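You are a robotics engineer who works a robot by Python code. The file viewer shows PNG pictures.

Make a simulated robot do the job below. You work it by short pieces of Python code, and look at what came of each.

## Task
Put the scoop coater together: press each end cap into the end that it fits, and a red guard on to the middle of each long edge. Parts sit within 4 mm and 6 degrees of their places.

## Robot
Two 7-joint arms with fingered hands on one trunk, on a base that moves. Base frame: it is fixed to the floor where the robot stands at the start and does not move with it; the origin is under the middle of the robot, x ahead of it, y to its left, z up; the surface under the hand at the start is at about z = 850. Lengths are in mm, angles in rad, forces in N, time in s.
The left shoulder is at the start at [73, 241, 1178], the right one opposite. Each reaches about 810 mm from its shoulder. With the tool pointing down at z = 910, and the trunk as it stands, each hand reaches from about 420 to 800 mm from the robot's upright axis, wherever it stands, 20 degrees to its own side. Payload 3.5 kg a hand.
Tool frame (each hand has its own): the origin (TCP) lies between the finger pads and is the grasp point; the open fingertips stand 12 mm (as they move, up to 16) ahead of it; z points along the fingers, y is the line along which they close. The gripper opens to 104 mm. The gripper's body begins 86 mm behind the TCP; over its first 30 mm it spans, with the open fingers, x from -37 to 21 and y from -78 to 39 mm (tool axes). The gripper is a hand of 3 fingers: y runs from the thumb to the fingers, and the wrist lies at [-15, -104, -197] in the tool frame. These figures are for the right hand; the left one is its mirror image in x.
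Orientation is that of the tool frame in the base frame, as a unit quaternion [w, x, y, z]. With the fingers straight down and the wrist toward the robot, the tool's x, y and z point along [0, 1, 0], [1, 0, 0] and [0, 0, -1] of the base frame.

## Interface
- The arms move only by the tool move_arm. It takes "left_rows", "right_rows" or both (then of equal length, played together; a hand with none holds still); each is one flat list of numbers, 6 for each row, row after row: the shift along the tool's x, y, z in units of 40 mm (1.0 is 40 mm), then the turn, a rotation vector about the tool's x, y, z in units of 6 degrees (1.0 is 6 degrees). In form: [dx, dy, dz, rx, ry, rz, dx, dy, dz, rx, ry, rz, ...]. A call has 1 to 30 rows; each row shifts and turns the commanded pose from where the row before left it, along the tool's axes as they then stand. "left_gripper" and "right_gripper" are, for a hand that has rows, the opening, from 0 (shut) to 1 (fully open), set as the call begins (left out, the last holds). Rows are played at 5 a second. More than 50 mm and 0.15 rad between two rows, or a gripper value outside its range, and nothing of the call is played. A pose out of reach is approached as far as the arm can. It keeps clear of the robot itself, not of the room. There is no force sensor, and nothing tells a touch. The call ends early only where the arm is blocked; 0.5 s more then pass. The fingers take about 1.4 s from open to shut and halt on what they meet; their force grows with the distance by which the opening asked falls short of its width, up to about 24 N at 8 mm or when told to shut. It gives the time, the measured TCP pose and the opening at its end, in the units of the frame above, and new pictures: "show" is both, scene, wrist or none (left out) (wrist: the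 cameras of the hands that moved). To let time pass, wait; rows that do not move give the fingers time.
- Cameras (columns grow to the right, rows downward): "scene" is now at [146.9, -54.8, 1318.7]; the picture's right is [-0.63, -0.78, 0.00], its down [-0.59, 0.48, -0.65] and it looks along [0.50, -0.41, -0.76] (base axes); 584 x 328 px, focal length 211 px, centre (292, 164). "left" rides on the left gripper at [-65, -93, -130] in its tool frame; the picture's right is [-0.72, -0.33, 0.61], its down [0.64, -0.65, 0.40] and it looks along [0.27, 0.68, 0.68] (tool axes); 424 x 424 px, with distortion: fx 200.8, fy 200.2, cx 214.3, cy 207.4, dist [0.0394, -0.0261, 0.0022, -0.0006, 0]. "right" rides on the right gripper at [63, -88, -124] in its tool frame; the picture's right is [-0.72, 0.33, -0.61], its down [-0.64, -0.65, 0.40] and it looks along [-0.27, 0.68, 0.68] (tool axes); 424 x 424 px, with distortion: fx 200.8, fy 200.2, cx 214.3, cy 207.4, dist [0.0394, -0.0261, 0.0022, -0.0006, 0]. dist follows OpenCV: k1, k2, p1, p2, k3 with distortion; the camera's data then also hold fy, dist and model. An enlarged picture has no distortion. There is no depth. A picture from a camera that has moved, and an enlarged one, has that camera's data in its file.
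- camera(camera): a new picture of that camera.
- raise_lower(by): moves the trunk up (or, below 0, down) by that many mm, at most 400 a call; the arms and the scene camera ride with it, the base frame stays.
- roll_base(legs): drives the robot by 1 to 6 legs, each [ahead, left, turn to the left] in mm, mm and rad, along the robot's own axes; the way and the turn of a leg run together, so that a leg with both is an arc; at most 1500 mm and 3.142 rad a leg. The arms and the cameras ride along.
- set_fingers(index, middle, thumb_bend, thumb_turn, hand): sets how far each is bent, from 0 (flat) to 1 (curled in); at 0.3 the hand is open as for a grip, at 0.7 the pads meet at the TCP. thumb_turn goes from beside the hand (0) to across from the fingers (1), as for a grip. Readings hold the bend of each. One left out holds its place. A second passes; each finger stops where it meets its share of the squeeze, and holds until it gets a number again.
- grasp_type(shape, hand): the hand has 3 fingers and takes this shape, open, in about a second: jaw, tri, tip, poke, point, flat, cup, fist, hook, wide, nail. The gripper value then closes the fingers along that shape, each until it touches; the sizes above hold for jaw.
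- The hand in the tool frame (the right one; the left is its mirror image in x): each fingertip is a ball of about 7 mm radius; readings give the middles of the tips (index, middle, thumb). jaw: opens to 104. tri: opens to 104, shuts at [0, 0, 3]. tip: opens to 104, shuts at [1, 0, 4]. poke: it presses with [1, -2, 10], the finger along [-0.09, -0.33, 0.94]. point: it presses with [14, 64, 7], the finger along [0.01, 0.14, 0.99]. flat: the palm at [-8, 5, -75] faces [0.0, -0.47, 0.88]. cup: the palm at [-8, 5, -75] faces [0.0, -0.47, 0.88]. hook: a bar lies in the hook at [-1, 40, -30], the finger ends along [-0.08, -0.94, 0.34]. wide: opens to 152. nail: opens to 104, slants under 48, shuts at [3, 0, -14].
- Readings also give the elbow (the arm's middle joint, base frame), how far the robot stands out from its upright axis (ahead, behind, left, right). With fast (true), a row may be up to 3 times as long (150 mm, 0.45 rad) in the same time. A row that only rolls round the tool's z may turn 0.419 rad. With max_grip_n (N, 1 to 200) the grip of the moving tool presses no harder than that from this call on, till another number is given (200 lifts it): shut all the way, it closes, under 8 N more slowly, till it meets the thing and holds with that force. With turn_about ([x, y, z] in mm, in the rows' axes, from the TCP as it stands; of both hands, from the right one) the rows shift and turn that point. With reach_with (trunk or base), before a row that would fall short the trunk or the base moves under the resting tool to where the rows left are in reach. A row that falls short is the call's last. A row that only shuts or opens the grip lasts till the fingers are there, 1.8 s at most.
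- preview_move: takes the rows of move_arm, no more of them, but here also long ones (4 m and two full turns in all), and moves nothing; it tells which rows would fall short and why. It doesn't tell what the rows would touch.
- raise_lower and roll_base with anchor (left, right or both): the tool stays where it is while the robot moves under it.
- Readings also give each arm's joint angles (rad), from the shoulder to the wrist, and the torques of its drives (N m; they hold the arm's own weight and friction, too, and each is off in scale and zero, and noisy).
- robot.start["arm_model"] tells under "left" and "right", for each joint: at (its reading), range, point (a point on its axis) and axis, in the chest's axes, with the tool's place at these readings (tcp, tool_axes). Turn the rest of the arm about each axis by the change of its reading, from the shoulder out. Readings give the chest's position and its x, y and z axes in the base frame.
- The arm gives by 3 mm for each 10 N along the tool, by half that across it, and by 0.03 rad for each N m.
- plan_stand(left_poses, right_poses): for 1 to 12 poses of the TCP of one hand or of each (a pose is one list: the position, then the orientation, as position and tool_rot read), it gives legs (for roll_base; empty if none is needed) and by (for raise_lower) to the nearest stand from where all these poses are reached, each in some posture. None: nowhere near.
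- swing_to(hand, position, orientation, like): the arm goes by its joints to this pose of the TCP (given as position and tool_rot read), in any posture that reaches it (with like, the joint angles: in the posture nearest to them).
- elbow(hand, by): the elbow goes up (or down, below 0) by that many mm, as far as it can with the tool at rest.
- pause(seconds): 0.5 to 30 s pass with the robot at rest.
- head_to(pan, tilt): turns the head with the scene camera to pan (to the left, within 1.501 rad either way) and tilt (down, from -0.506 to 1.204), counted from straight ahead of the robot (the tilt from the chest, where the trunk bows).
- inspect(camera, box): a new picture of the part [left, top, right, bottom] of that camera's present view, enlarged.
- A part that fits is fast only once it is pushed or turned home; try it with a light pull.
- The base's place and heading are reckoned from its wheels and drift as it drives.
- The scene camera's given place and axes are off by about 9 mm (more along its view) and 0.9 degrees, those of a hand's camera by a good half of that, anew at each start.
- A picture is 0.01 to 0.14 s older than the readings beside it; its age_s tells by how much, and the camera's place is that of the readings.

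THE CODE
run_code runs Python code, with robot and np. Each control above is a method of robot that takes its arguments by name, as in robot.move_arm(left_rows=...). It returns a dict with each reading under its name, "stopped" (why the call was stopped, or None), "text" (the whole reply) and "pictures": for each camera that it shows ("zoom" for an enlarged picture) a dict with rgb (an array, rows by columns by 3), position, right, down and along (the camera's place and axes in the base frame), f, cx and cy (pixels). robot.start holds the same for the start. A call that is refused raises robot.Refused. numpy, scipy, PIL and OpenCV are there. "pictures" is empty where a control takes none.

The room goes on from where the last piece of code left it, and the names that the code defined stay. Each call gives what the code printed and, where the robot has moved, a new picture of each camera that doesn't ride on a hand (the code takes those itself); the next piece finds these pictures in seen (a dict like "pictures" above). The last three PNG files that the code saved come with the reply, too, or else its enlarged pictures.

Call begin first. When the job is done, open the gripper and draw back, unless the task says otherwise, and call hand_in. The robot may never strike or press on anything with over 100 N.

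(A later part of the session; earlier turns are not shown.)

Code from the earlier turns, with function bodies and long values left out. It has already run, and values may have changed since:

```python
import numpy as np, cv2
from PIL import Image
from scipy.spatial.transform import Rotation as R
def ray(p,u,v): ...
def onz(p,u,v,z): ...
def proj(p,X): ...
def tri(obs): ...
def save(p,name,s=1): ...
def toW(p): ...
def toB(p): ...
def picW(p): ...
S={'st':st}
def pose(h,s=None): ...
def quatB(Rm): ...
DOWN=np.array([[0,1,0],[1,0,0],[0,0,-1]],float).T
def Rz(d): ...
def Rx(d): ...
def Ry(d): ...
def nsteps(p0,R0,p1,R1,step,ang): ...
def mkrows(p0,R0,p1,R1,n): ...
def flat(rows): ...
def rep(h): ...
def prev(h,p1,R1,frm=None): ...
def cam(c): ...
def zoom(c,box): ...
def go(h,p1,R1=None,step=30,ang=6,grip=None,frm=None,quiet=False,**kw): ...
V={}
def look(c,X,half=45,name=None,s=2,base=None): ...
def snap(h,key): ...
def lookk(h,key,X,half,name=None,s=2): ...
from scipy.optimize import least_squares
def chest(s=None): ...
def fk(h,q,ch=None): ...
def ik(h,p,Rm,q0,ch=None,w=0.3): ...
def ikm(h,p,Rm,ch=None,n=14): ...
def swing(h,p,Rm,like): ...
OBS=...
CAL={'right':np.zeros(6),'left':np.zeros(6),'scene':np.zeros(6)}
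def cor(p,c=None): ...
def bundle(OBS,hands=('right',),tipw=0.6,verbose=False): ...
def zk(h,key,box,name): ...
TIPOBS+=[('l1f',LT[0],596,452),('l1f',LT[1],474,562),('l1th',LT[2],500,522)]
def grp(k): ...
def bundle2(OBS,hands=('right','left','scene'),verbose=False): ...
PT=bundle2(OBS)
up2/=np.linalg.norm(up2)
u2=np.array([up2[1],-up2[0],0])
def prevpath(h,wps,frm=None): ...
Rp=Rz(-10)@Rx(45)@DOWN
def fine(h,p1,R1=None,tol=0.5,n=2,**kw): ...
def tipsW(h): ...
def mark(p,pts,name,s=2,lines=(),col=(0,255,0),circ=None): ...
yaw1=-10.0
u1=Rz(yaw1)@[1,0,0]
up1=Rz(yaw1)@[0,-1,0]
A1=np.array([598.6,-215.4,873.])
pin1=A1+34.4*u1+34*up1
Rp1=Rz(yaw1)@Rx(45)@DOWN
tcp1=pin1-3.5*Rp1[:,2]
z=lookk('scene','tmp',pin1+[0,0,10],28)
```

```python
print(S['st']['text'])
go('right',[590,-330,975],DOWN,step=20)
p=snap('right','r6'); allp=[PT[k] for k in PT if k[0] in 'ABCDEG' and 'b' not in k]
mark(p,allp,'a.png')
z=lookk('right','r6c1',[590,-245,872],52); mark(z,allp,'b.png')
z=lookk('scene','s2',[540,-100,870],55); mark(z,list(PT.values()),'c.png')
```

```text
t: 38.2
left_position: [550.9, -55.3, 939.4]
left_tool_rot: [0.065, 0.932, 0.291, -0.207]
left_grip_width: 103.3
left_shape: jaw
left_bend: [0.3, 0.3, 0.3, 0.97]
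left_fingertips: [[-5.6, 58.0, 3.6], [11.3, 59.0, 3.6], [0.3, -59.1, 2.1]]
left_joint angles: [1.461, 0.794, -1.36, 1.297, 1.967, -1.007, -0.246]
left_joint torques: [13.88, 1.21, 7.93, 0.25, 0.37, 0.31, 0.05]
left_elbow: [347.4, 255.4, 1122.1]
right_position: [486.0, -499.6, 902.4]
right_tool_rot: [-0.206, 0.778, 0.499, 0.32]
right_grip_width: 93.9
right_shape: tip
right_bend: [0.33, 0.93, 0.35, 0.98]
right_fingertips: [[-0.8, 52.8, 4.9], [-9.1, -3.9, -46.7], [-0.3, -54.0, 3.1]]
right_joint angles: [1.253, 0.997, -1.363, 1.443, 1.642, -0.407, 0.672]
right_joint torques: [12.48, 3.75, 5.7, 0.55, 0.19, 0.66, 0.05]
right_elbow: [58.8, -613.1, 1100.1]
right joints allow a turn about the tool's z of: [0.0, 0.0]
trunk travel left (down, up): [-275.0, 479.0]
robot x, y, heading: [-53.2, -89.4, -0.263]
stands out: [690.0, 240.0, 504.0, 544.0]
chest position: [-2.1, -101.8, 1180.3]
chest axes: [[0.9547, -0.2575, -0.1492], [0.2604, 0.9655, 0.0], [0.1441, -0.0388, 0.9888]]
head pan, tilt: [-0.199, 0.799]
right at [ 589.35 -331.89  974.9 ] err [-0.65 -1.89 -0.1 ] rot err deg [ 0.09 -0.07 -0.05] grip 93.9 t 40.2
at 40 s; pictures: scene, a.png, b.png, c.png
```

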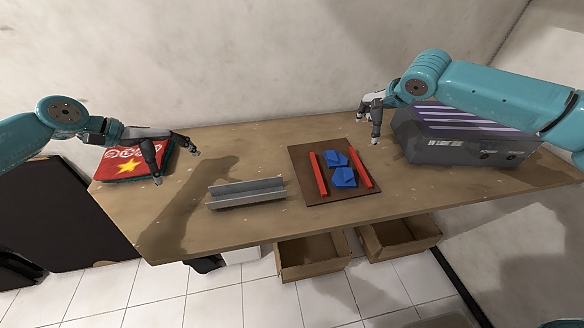

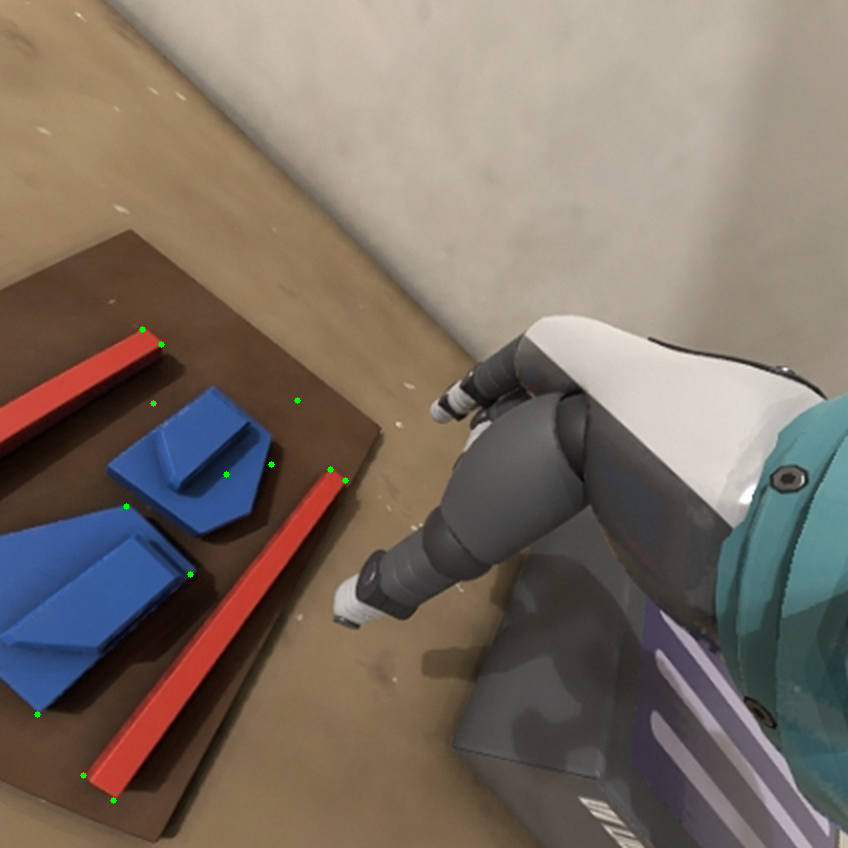

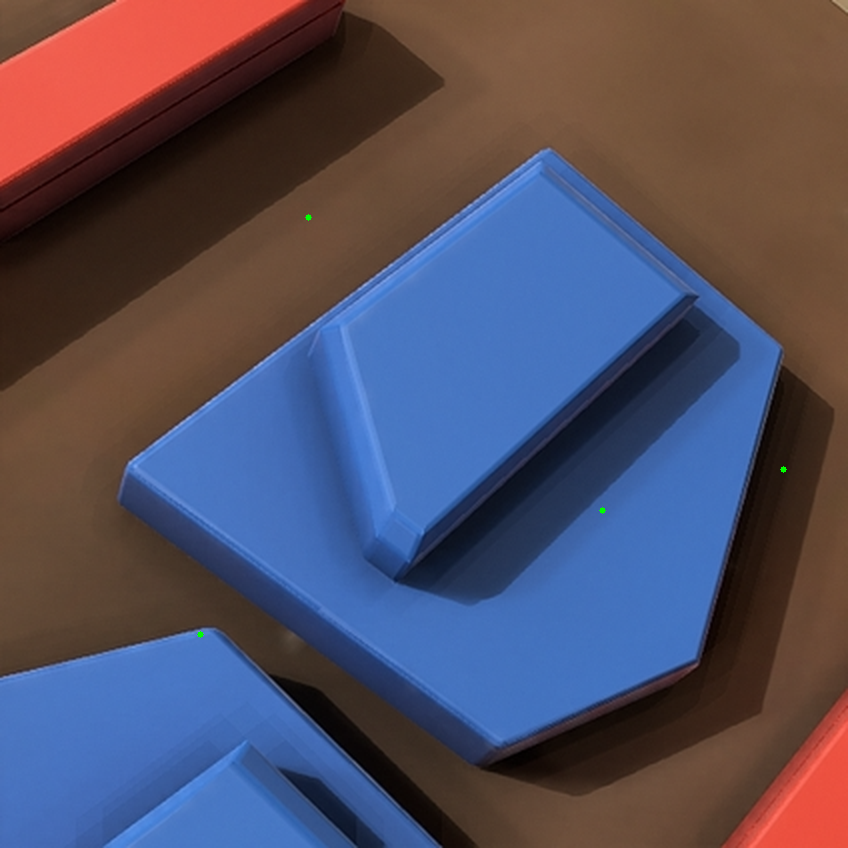

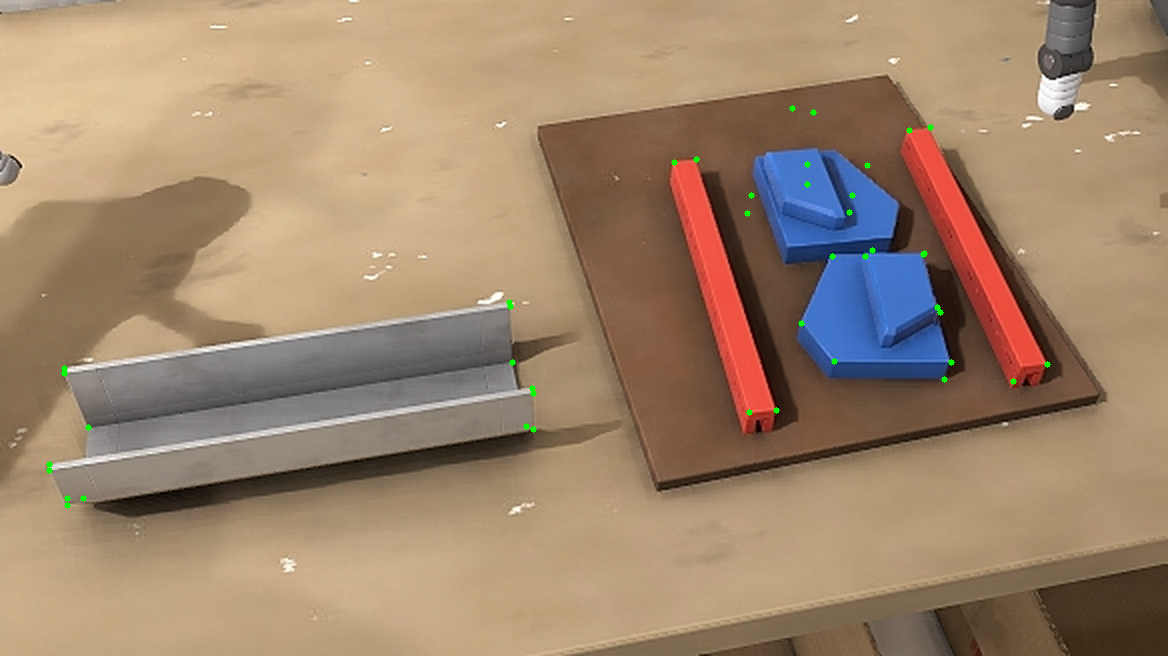

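```python
CAPM=dict(A=(0,0),B=(68.6,0),C=(68.6,45.3),D=(23.2,67.2),E=(0,55.2))
def fitcap(z,obs,sgn,zz=873.,s=2):
    q=cor(z); P=np.array([onz(q,u/s,v/s,zz)[:2] for u,v in obs.values()]); M=np.array([[CAPM[k][0],sgn*CAPM[k][1]] for k in obs])
    Pc=P-P.mean(0); Mc=M-M.mean(0); a=np.arctan2((Mc[:,0]*Pc[:,1]-Mc[:,1]*Pc[:,0]).sum(),(Mc*Pc).sum())
    Rr=Rz(np.degrees(a))[:2,:2]; A=P.mean(0)-Rr@M.mean(0)
    print('A',A,'yaw',np.degrees(a),'res',(P-(A+M@Rr.T)).ravel()); return np.r_[A,zz],np.degrees(a)
A1,yaw1=fitcap(V['r6c1'],dict(A=(130,462),B=(548,149),C=(784,349),D=(699,663),E=(499,744)),-1)
fitcap(V['r3c1'],dict(A=(135,445),E=(492,809),D=(714,756),C=(838,438)),-1)
fitcap(V['r1c2'],dict(A=(485,793),B=(810,438),C=(620,226),D=(266,292),E=(175,477)),1)
u1=Rz(yaw1)@[1,0,0]; up1=Rz(yaw1)@[0,-1,0]
g=A1+38*u1+17.2*up1; g[2]=881.5+3.5
Rg=Rz(90+yaw1)@DOWN
prevpath('right',[(g+[0,0,80],Rg),(g,Rg),(g+[0,0,8],Rg),(g+[50,0,8],Rg)])
for p in (g,g+[50,0,0]): print(p,ik('right',p,Rg,np.array([1.6,0.56,-1.2,0.8,1.86,-1.36,-1.0])))
```

```text
A [ 561.13 -224.  ] yaw -4.241782509838151 res [ 0.16 -0.06 -0.29 -0.09  0.15  0.06  0.11 -0.16 -0.13  0.25]
A [ 598.97 -215.93] yaw -10.291353840497168 res [ 0.13 -0.11 -0.35 -0.    0.18  0.05  0.03  0.06]
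A [ 474.32 -274.26] yaw -11.484288433162227 res [-0.43 -0.13  0.1   0.23  0.45 -0.21  0.02  0.21 -0.15 -0.1 ]
12 right hand would fall short: row 12 (row 12: the arm is stretched; short by 18.0 mm and 0.0 rad; the last pose is in reach with the trunk moved by -150.0 mm; with reach_with the robot looks for a place from which the rows are in reach)
right fingertips at the last pose, as now bent (base frame): [[528.0, -442.0, 889.0], [517.0, -499.0, 940.0], [492.0, -543.0, 890.0]]
[ 597.75 -243.97  885.  ] (array([ 1.35,  0.57, -1.08,  0.85,  1.78, -1.41, -1.35]), np.float64(0.0018441418226351944), np.float64(0.5998387494367163), array([ 327.13, -379.85, 1093.16]))
[ 647.75 -243.97  885.  ] (array([ 1.51,  0.27, -1.07,  0.2 ,  1.74, -1.45, -1.66]), np.float64(11.902747358358964), np.float64(0.16349949234450176), array([ 366.19, -294.73, 1129.08]))
at 40 s; pictures: scene
```

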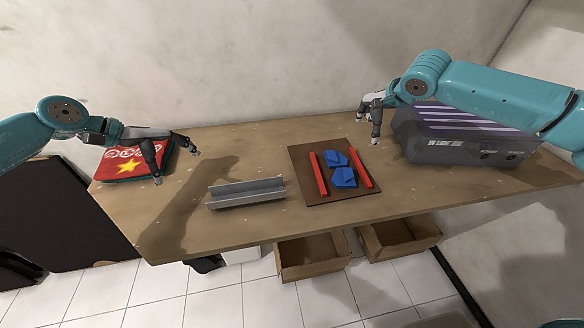

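```python
Rg2=Rz(90-10)@DOWN
prevpath('right',[(g+[0,0,80],Rg),(g,Rg),(g+[0,0,5],Rg),(g+[30,0,5],Rg2),(g+[30,0,0],Rg2)])
S['st']=robot.grasp_type(shape='jaw',hand='right')
go('right',g+[0,0,80],Rg,grip=0.46)
fine('right',g+[0,0,25],Rg,step=15); rep('right'); print(tipsW('right'))
def capedges(A,yaw,sgn):
    u=Rz(yaw)@[1,0,0]; up=Rz(yaw)@[0,sgn,0]; P=[A+a*u+b*up for a,b in CAPM.values()]
    return [(P[i],P[(i+1)%5]) for i in range(5)]
z=lookk('right','tmp',g,70); mark(z,list(tipsW('right')),'a.png',lines=capedges(A1,yaw1,-1))
z=lookk('scene','tmp',g,28); mark(z,list(tipsW('right')),'b.png',lines=capedges(A1,yaw1,-1))
```

```text
13 every row is in reach
right fingertips at the last pose, as now bent (base frame): [[513.0, -439.0, 881.0], [497.0, -494.0, 932.0], [468.0, -536.0, 882.0]]
right at [ 598.82 -242.46  962.7 ] err [ 1.07  1.51 -2.3 ] rot err deg [-0.08 -0.35  0.2 ] grip 47.5 t 44.7
right at [ 598.92 -243.98  910.3 ] err [ 1.17 -0.02  0.3 ] rot err [-0.46 -0.04 -0.14] grip 47.5 t 46.9
right p [ 598.92 -243.98  910.3 ] x [-1.    0.08 -0.  ] y [ 0.08  1.   -0.01] z [ 0.   -0.01 -1.  ] grip 47.5 j [1.496, 0.616, -1.351, 0.887, 1.993, -1.339, -1.33] el [ 329. -392. 1126.] stopped None
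[[ 594.43 -213.79  905.26]
 [ 612.67 -213.88  905.77]
 [ 596.2  -275.69  907.25]]
at 47 s; pictures: scene, a.png, b.png
```

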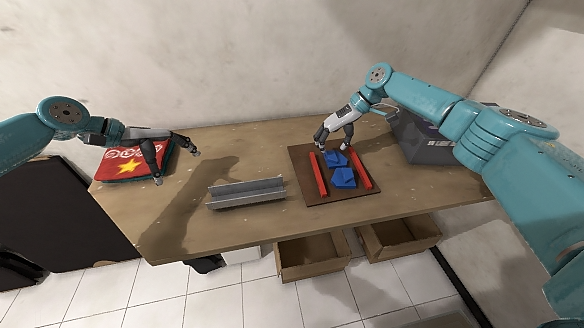

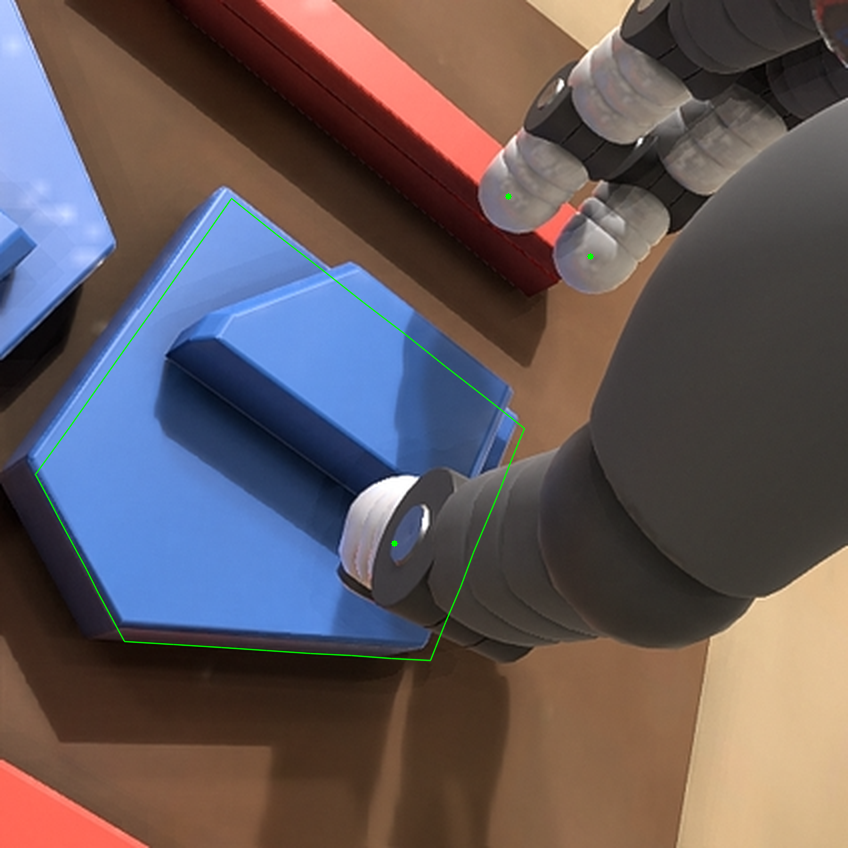

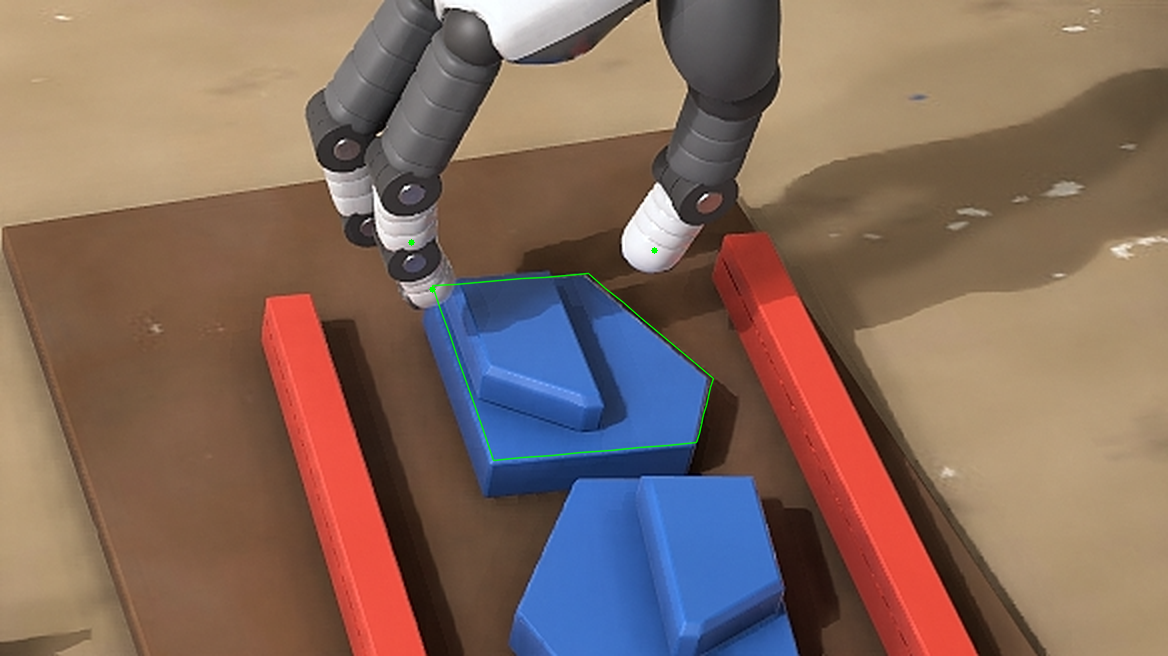

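```python
fine('right',g+[0,0.5,1],Rg,step=8,n=1); print(tipsW('right'))
S['st']=robot.move_arm(right_rows=[0]*6,right_gripper=0,max_grip_n=10); rep('right'); print(tipsW('right'),S['st']['right_fingertips'])
z=lookk('right','tmp',g,70); mark(z,list(tipsW('right')),'a.png',lines=capedges(A1,yaw1,-1))
z=lookk('scene','tmp',g,28); mark(z,list(tipsW('right')),'b.png',lines=capedges(A1,yaw1,-1))
```

```text
right at [ 596.87 -243.29  886.1 ] err [-0.88  0.18  0.1 ] rot err [0.   0.   0.42] grip 47.5 t 48.6
[[ 592.07 -213.1   881.3 ]
 [ 610.32 -213.02  881.8 ]
 [ 594.46 -275.    882.8 ]]
right p [ 596.75 -243.22  886.2 ] x [-1.    0.07 -0.  ] y [ 0.07  1.   -0.  ] z [ 0. -0. -1.] grip 24.0 j [1.447, 0.6, -1.339, 0.857, 1.988, -1.314, -1.377] el [ 330. -388. 1113.] stopped None
[[ 592.23 -225.39  882.36]
 [ 609.05 -225.71  881.87]
 [ 595.15 -264.17  882.94]] [[5.7, 17.5, 3.8], [-11.1, 18.3, 4.3], [0.2, -21.0, 3.3]]
at 50 s; pictures: scene, a.png, b.png
```

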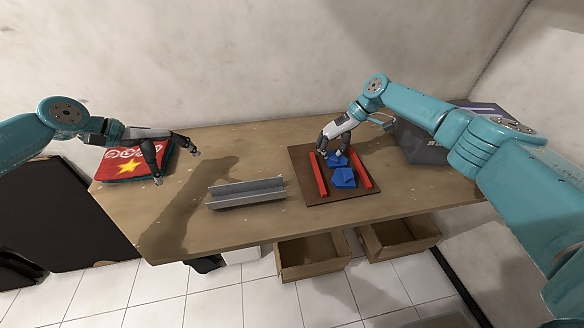

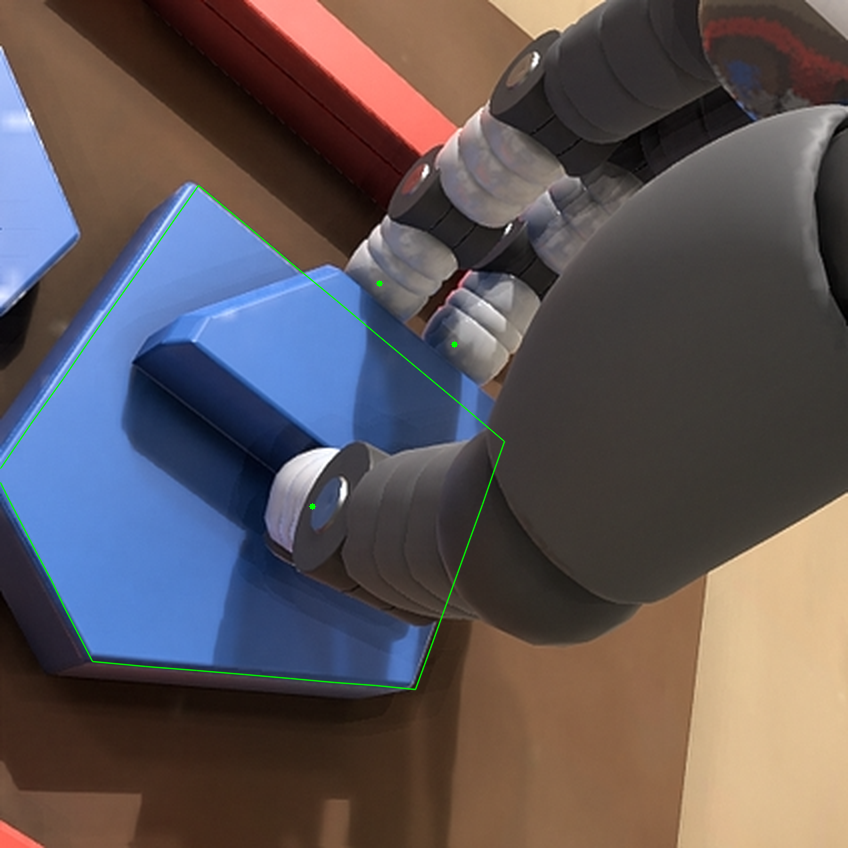

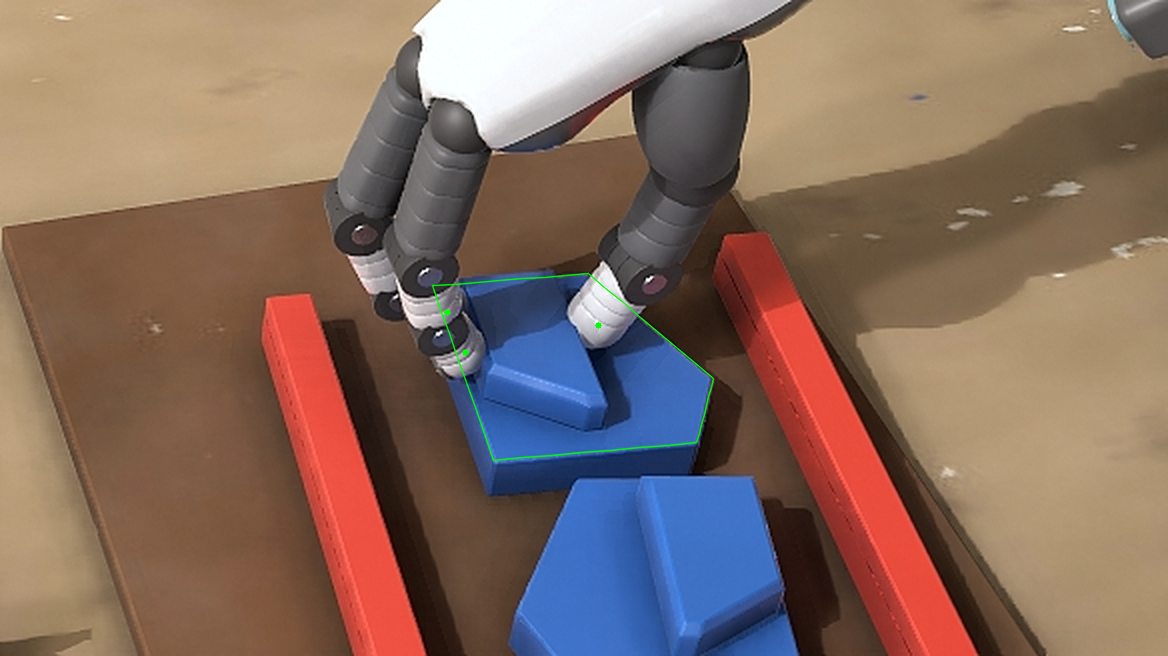

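```python
p0,R0=pose('right')
go('right',p0+[0,0,4],R0,step=4)
go('right',p0+[32,3,4],Rz(-4)@R0,step=8)
go('right',p0+[32,3,0],Rz(-4)@R0,step=2)
S['st']=robot.move_arm(right_rows=[0]*6,right_gripper=0.45); rep('right')
go('right',p0+[25,0,60],R0,step=10)
go('right',[590,-330,975],DOWN,step=25)
z=lookk('right','r7c1',[618,-245,872],48,'a.png')
z=lookk('scene','tmp',[570,-245,870],30,'b.png')
```

```text
right at [ 595.99 -242.7   890.2 ] err [-0.76  0.52  0.  ] rot err deg [0. 0. 0.] grip 23.7 t 51.0
right at [ 630.46 -239.94  890.2 ] err [1.71 0.28 0.  ] rot err deg [-0.12  0.1  -0.07] grip 23.7 t 52.3
right at [ 627.87 -240.33  885.9 ] err [-0.88 -0.11 -0.3 ] rot err deg [ 0.36 -0.21 -0.07] grip 23.7 t 53.4
right p [ 627.83 -240.55  885.9 ] x [-0.99  0.14 -0.  ] y [0.14 0.99 0.  ] z [ 0.  0. -1.] grip 45.1 j [1.48, 0.45, -1.312, 0.564, 1.976, -1.346, -1.445] el [ 347. -348. 1117.] stopped None
right at [ 621.81 -243.21  946.1 ] err [ 0.06  0.01 -0.1 ] rot err deg [ 0.15 -0.33 -0.11] grip 45.2 t 56.6
right at [ 590.3  -329.67  976.3 ] err [0.3  0.33 1.3 ] rot err deg [ 0.    0.   -0.05] grip 45.2 t 60.0
at 60 s; pictures: scene, a.png, b.png
```

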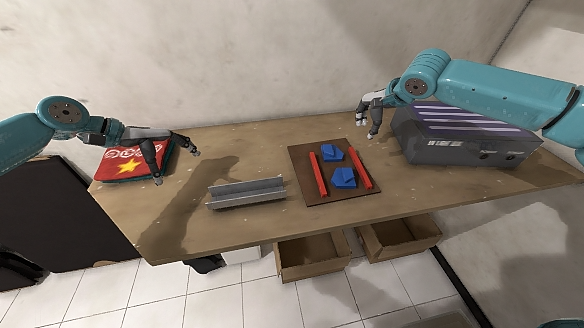

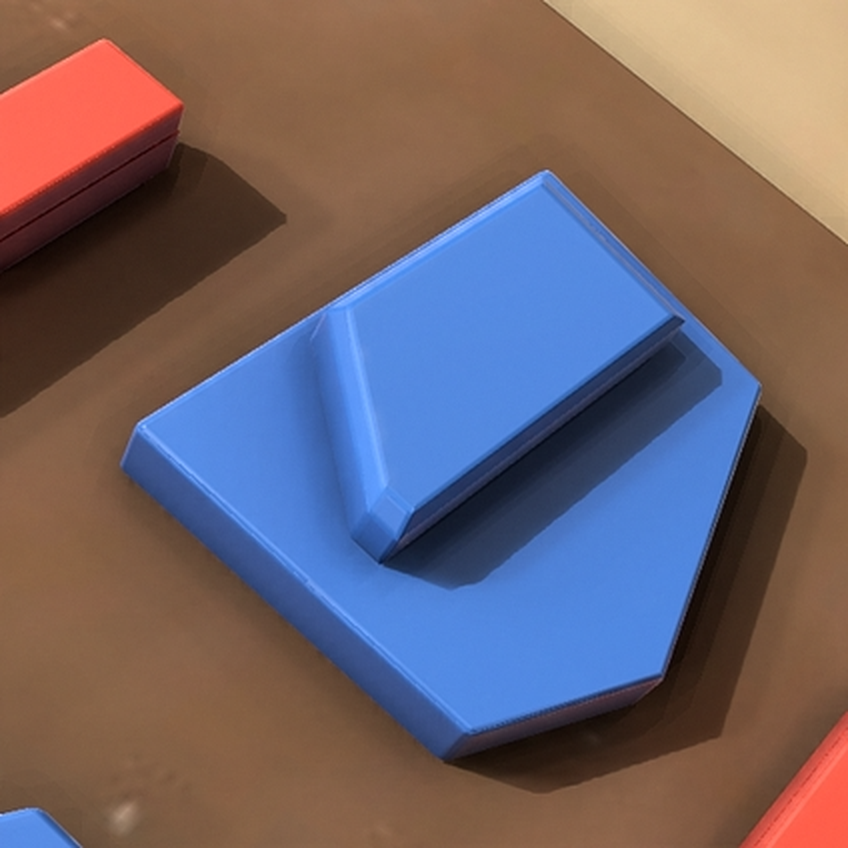

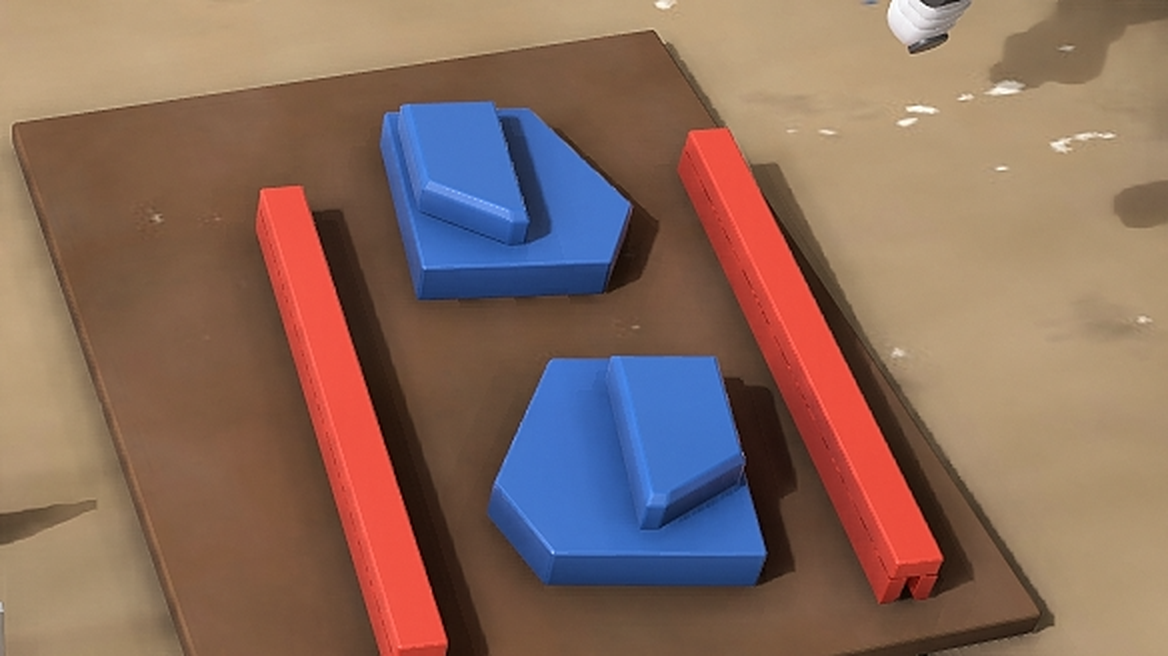

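```python
A1,yaw1=fitcap(V['r7c1'],dict(A=(138,423),C=(762,385),D=(662,678),E=(470,734)),-1)
u1=Rz(yaw1)@[1,0,0]; up1=Rz(yaw1)@[0,-1,0]
pin1=A1+34.3*u1+34*up1; pin1[2]=869
Rp1=Rz(yaw1)@Rx(45)@DOWN; tcp1=pin1-3.5*Rp1[:,2]
S['st']=robot.grasp_type(shape='tip',hand='right')
go('right',tcp1+[0,0,80],Rp1,grip=0.82)
fine('right',tcp1+[0,0,30],Rp1,step=12,n=1); rep('right'); print(tipsW('right'),pin1)
z=lookk('right','tmp',pin1+[0,0,10],70); mark(z,list(tipsW('right')),'a.png',lines=capedges(A1,yaw1,-1))
z=lookk('scene','tmp',pin1+[0,0,10],28); mark(z,list(tipsW('right')),'b.png',lines=capedges(A1,yaw1,-1))
```

```text
A [ 591.65 -221.37] yaw -8.398330346949193 res [ 0.06  0.08  0.36  0.07 -0.09 -0.03 -0.33 -0.12]
right at [ 621.81 -263.19  950.3 ] err [ 1.55 -0.73 -1.17] rot err deg [-0.05  0.42 -0.39] grip 88.5 t 63.0
right at [ 620.25 -262.79  901.9 ] err [-0.01 -0.32  0.43] rot err [ 0.32 -0.31 -0.26] grip 85.2 t 64.9
right p [ 620.25 -262.79  901.9 ] x [0.1  0.7  0.71] y [ 0.99 -0.15  0.  ] z [ 0.11  0.7  -0.7 ] grip 85.2 j [1.258, 1.019, -1.391, 1.445, 1.754, -0.386, 0.564] el [ 240. -483. 1103.] stopped None
[[ 669.88 -267.1   898.82]
 [ 610.26 -300.99  927.58]
 [ 569.85 -253.02  899.63]] [ 620.62 -260.02  869.  ]
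at 65 s; pictures: scene, a.png, b.png
```

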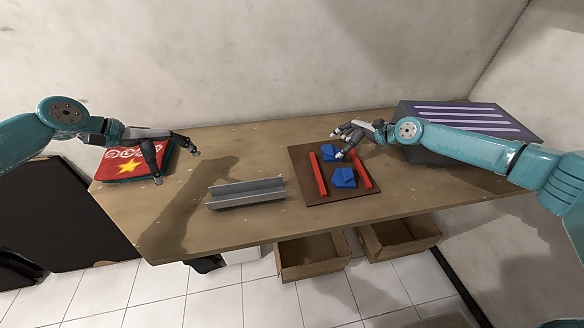

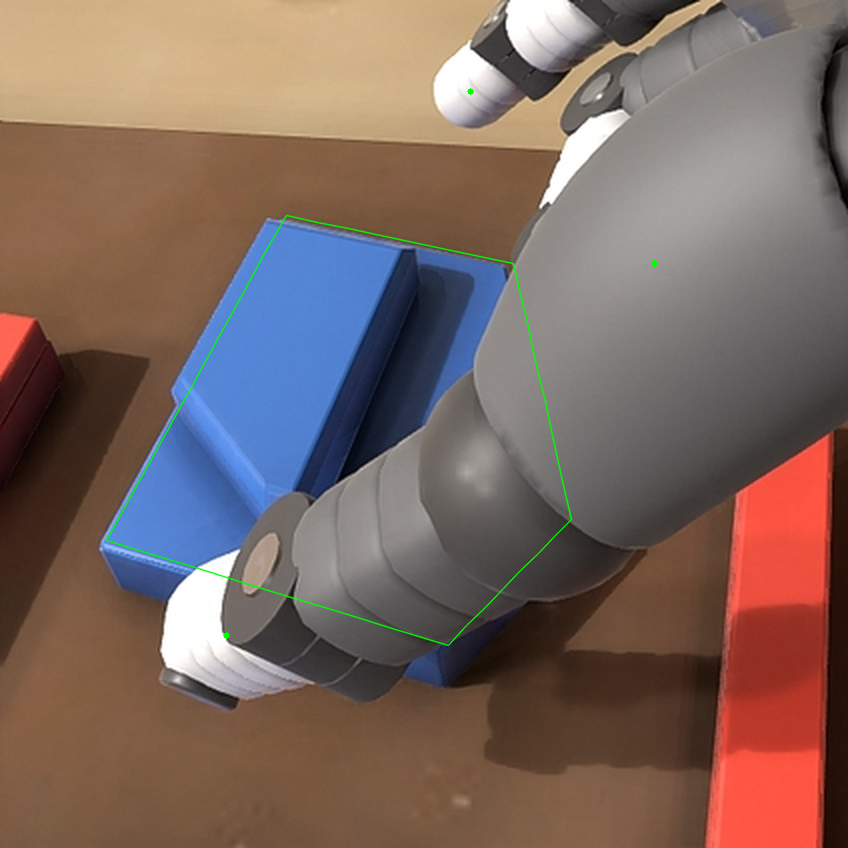

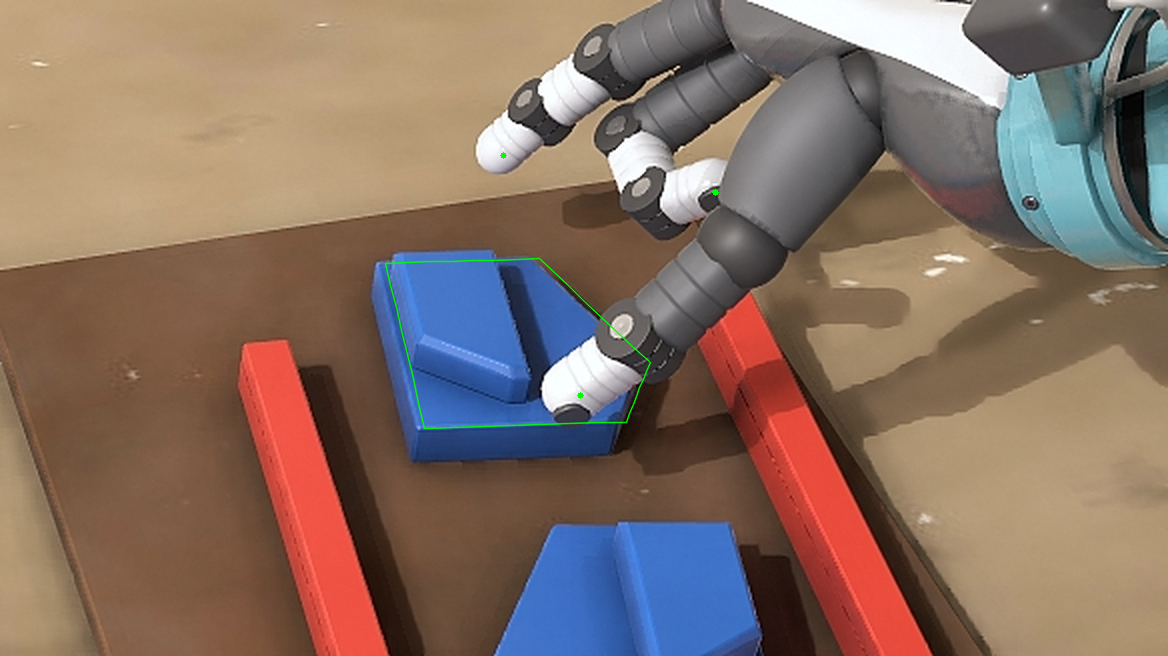

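```python
tcp1=tcp1+[-0.3,1.2,0]
fine('right',tcp1,Rp1,step=7,n=1); print(tipsW('right'))
z=lookk('right','tmp',pin1,70); mark(z,list(tipsW('right')),'a.png',lines=capedges(A1,yaw1,-1))
z=lookk('scene','tmp',pin1+[0,0,10],28); mark(z,list(tipsW('right')),'b.png',lines=capedges(A1,yaw1,-1))
z=lookk('left','tmp',pin1+[0,0,10],36); mark(z,list(tipsW('right')),'c.png',lines=capedges(A1,yaw1,-1))
```

```text
right at [ 620.32 -264.22  872.3 ] err [ 0.36 -2.95  0.83] rot err [-0.23 -0.16 -0.26] grip 85.2 t 67.0
[[ 669.94 -268.57  869.13]
 [ 610.4  -302.17  898.38]
 [ 569.92 -254.47  870.07]]
at 67 s; pictures: scene, a.png, b.png, c.png
```

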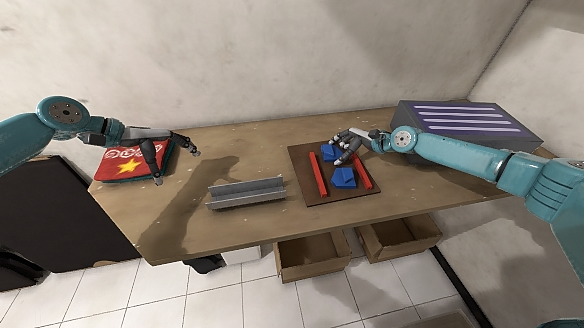

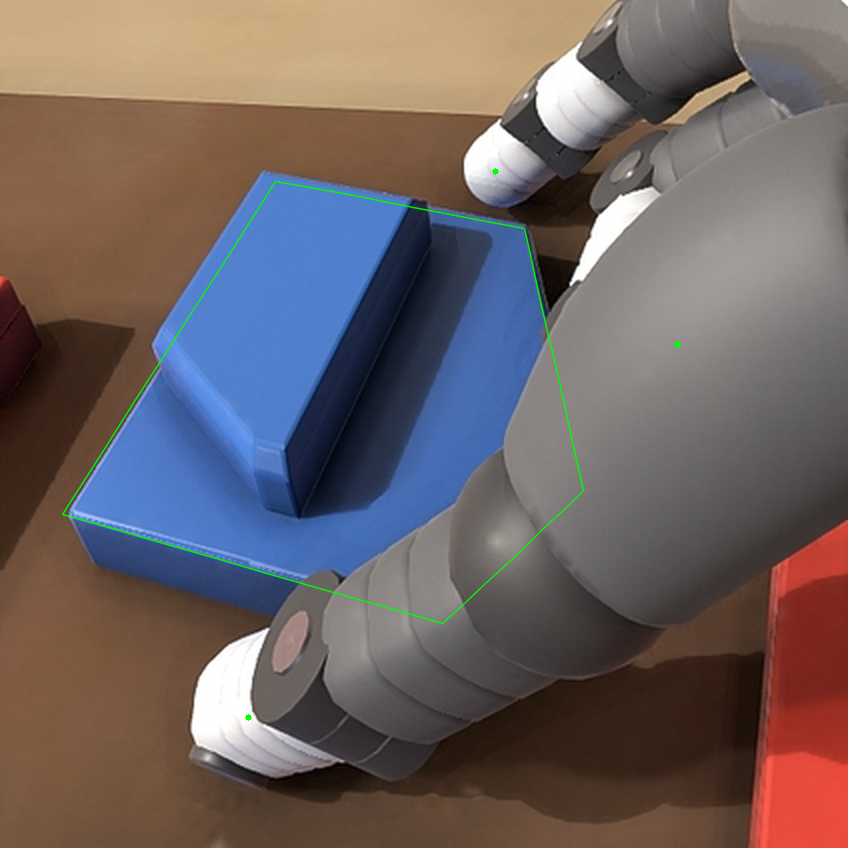

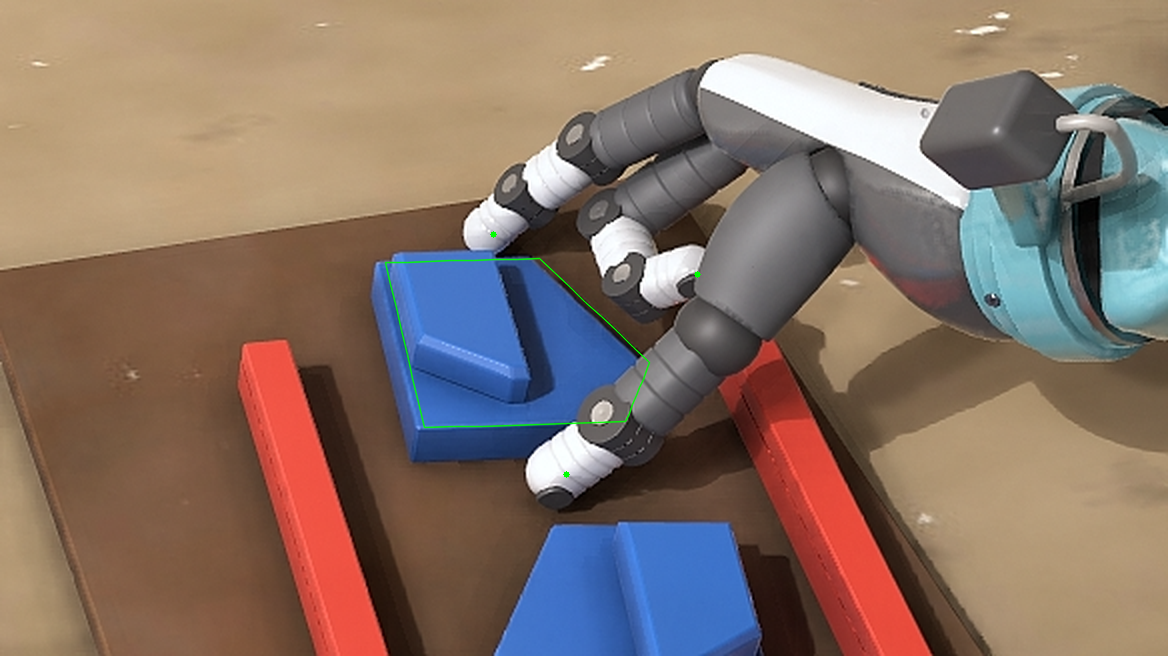

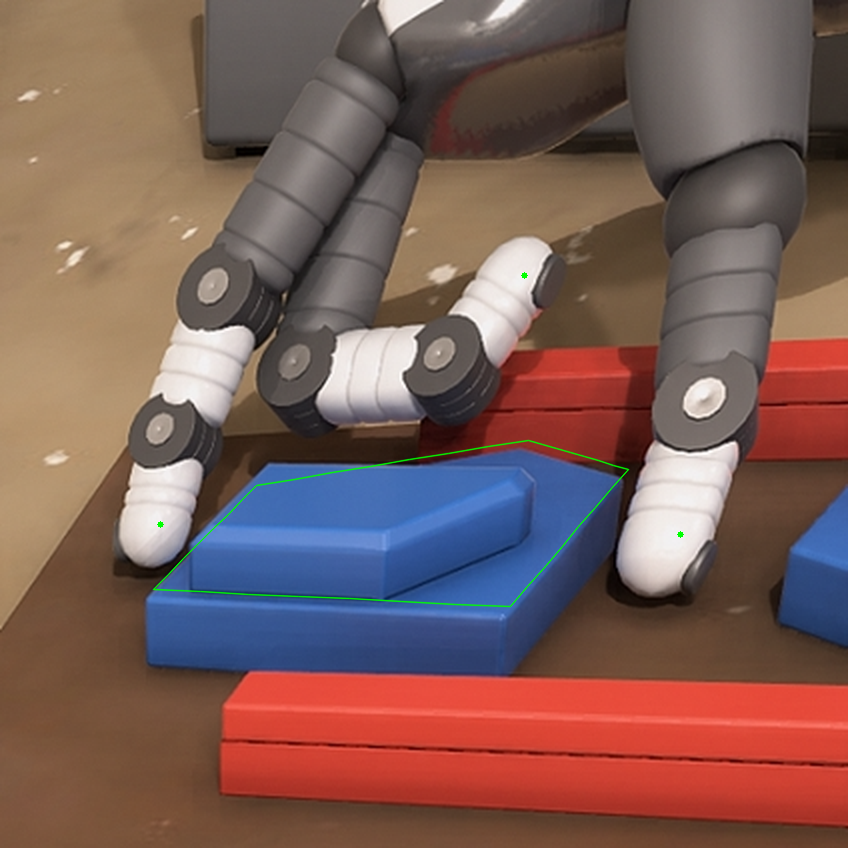

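```python
S['st']=robot.move_arm(right_rows=[0]*6,right_gripper=0.3,max_grip_n=18); rep('right'); print(tipsW('right'),S['st']['right_fingertips'])
z=lookk('left','tmp',pin1+[0,0,10],36); mark(z,list(tipsW('right')),'a.png',lines=capedges(A1,yaw1,-1))
p0,R0=pose('right')
go('right',p0+[0,0,15],R0,step=4); print(S['st']['right_fingertips'])
z=lookk('right','r8',pin1+[0,0,15],70); save(z,'b.png',2)
z=lookk('left','tmp',pin1+[0,0,10],36); save(z,'c.png',2)
```

```text
right p [ 620.35 -264.31  872.5 ] x [0.11 0.7  0.7 ] y [ 0.99 -0.15  0.  ] z [ 0.11  0.7  -0.71] grip 63.9 j [1.187, 0.981, -1.363, 1.384, 1.794, -0.358, 0.471] el [ 240. -477. 1088.] stopped None
[[ 658.57 -267.73  869.53]
 [ 609.66 -307.06  903.77]
 [ 580.34 -255.34  870.36]] [[-0.4, 38.3, 3.8], [-9.1, -4.1, -53.1], [0.5, -40.9, 3.5]]
right at [ 621.84 -265.26  887.1 ] err [ 1.5  -0.94 -0.4 ] rot err deg [-0.02 -0.18  0.03] grip 63.5 t 69.7
[[-0.4, 38.3, 3.8], [-9.3, -2.3, -57.4], [0.5, -40.9, 3.5]]
at 70 s; pictures: scene, a.png, b.png, c.png
```

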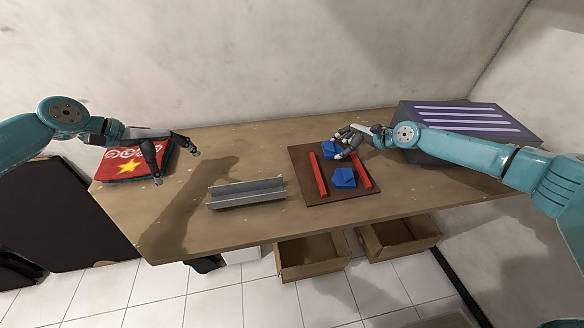

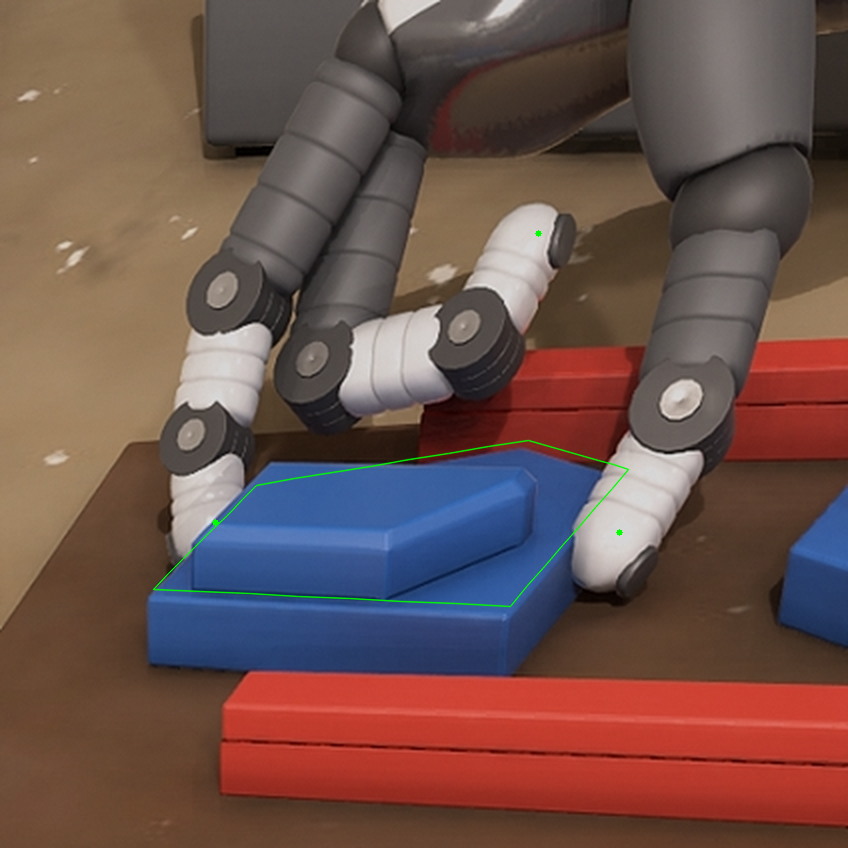

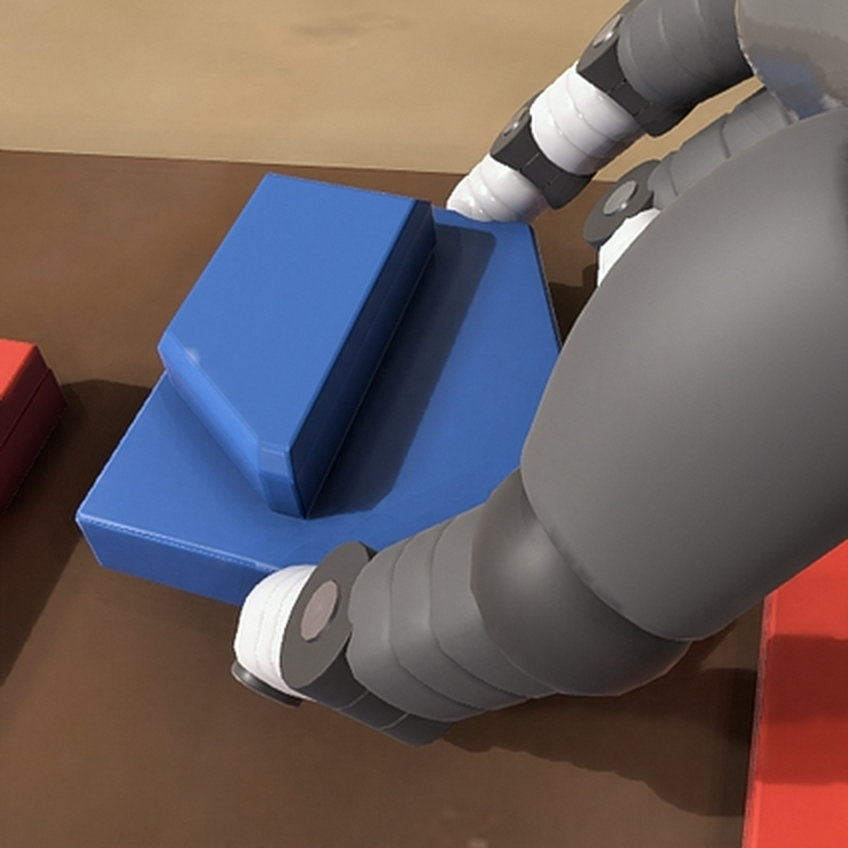

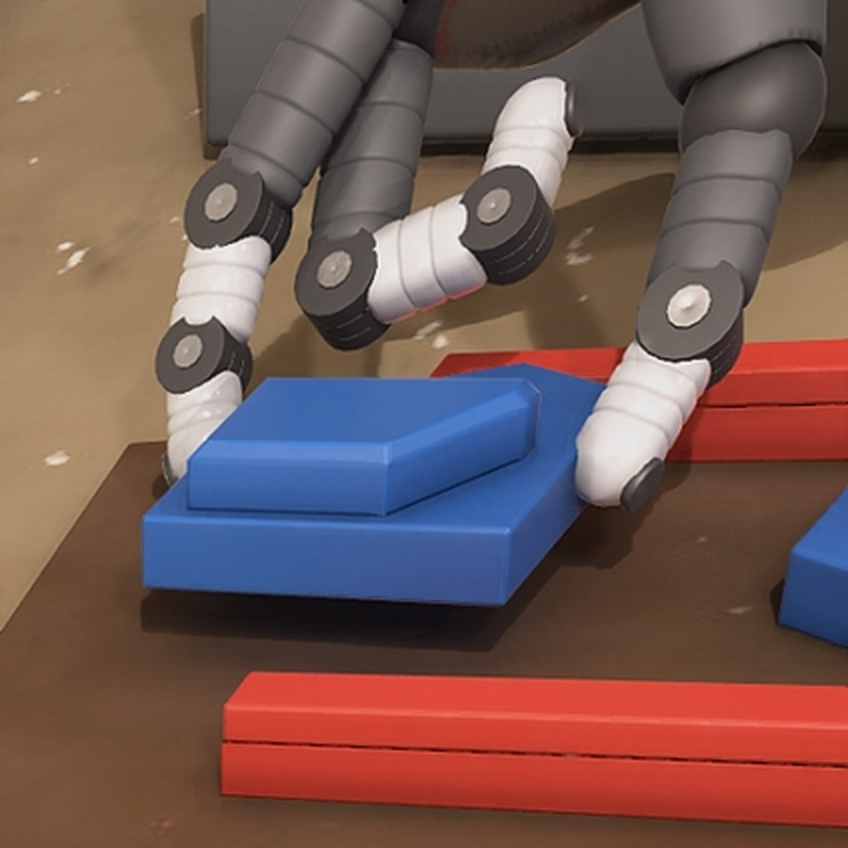

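```python
q=cor(V['s2']); print('tray',[onz(q,u/2,v/2,860) for u,v in((657,483),(538,127),(1100,397),(888,75))])
M3=dict(A=(0,0,0),Ab=(0,0,-13),B=(68.6,0,0),Bb=(68.6,0,-13),C=(68.6,45.3,0),Cb=(68.6,45.3,-13),D=(23.2,67.2,0),Db=(23.2,67.2,-13),E=(0,55.2,0),Eb=(0,55.2,-13),
        Qb=(7.6,31.3,0),Qnt=(10.2,30,12),Qft=(58.4,30,12),Pfb=(58.4,4.4,12),Pnb=(24.2,4.4,12))
def pnp(views,A0,F0,sgn):
    # F: columns u,up,w (left-handed for sgn=-1)
    def f(x):
        F=R.from_rotvec(x[3:]).as_matrix()@F0; r=[]
        for z,obs in views:
            q=cor(z)
            for k,(u,v) in obs.items():
                o,d=ray(q,u/2,v/2); r+=list(np.cross(A0+x[:3]+F@np.array(M3[k])-o,d))
        return np.r_[r,x[:3]*0.05,x[3:]*2]
    o=least_squares(f,np.zeros(6)); print('pnp rms',np.sqrt((o.fun**2).mean()*3),'shift',o.x[:3],'rot',np.degrees(o.x[3:]))
    return A0+o.x[:3],R.from_rotvec(o.x[3:]).as_matrix()@F0
F1=np.array([u1,up1,[0,0,1]]).T
Aw,Fw=pnp([(V['r8'],dict(A=(76,517),Ab=(102,567),C=(530,224),Qb=(306,517),Qnt=(290,447),Qft=(413,200),Pfb=(272,173),Pnb=(168,340)))],A1+[1.5,-1,14.6],F1,-1)
pt,Rt=V['r8']['tcp'],V['r8']['R']
A1t=Rt.T@(Aw-pt); F1t=Rt.T@Fw; print(A1t,F1t)
A1t0=R0.T@(A1-p0); F1t0=R0.T@F1; print(A1t0,F1t0)
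print('tips in cap frame',[F1t.T@(np.array(t)-A1t) for t in S['st']['right_fingertips']])
```

```text
tray [array([ 443.32, -124.63,  860.  ]), array([ 690.59, -117.41,  860.  ]), array([ 449.13, -342.64,  860.  ]), array([ 698.35, -335.55,  860.  ])]
pnp rms 0.46816160350587815 shift [-1.54 -0.84 -0.13] rot [-1.43  0.48  0.69]
[ 26.61 -36.22  25.73] [[ 0.01 -0.69  0.72]
 [ 1.    0.02  0.01]
 [ 0.02 -0.72 -0.69]]
[ 27.41 -34.85  26.49] [[ 0.   -0.71  0.7 ]
 [ 1.    0.01  0.  ]
 [ 0.   -0.7  -0.71]]
tips in cap frame [array([73.96, 35.76, -3.78]), array([32.24, 85.45, 31.77]), array([-5.23, 34.03, -3.54])]
at 70 s; pictures: none, as the robot has not moved
```

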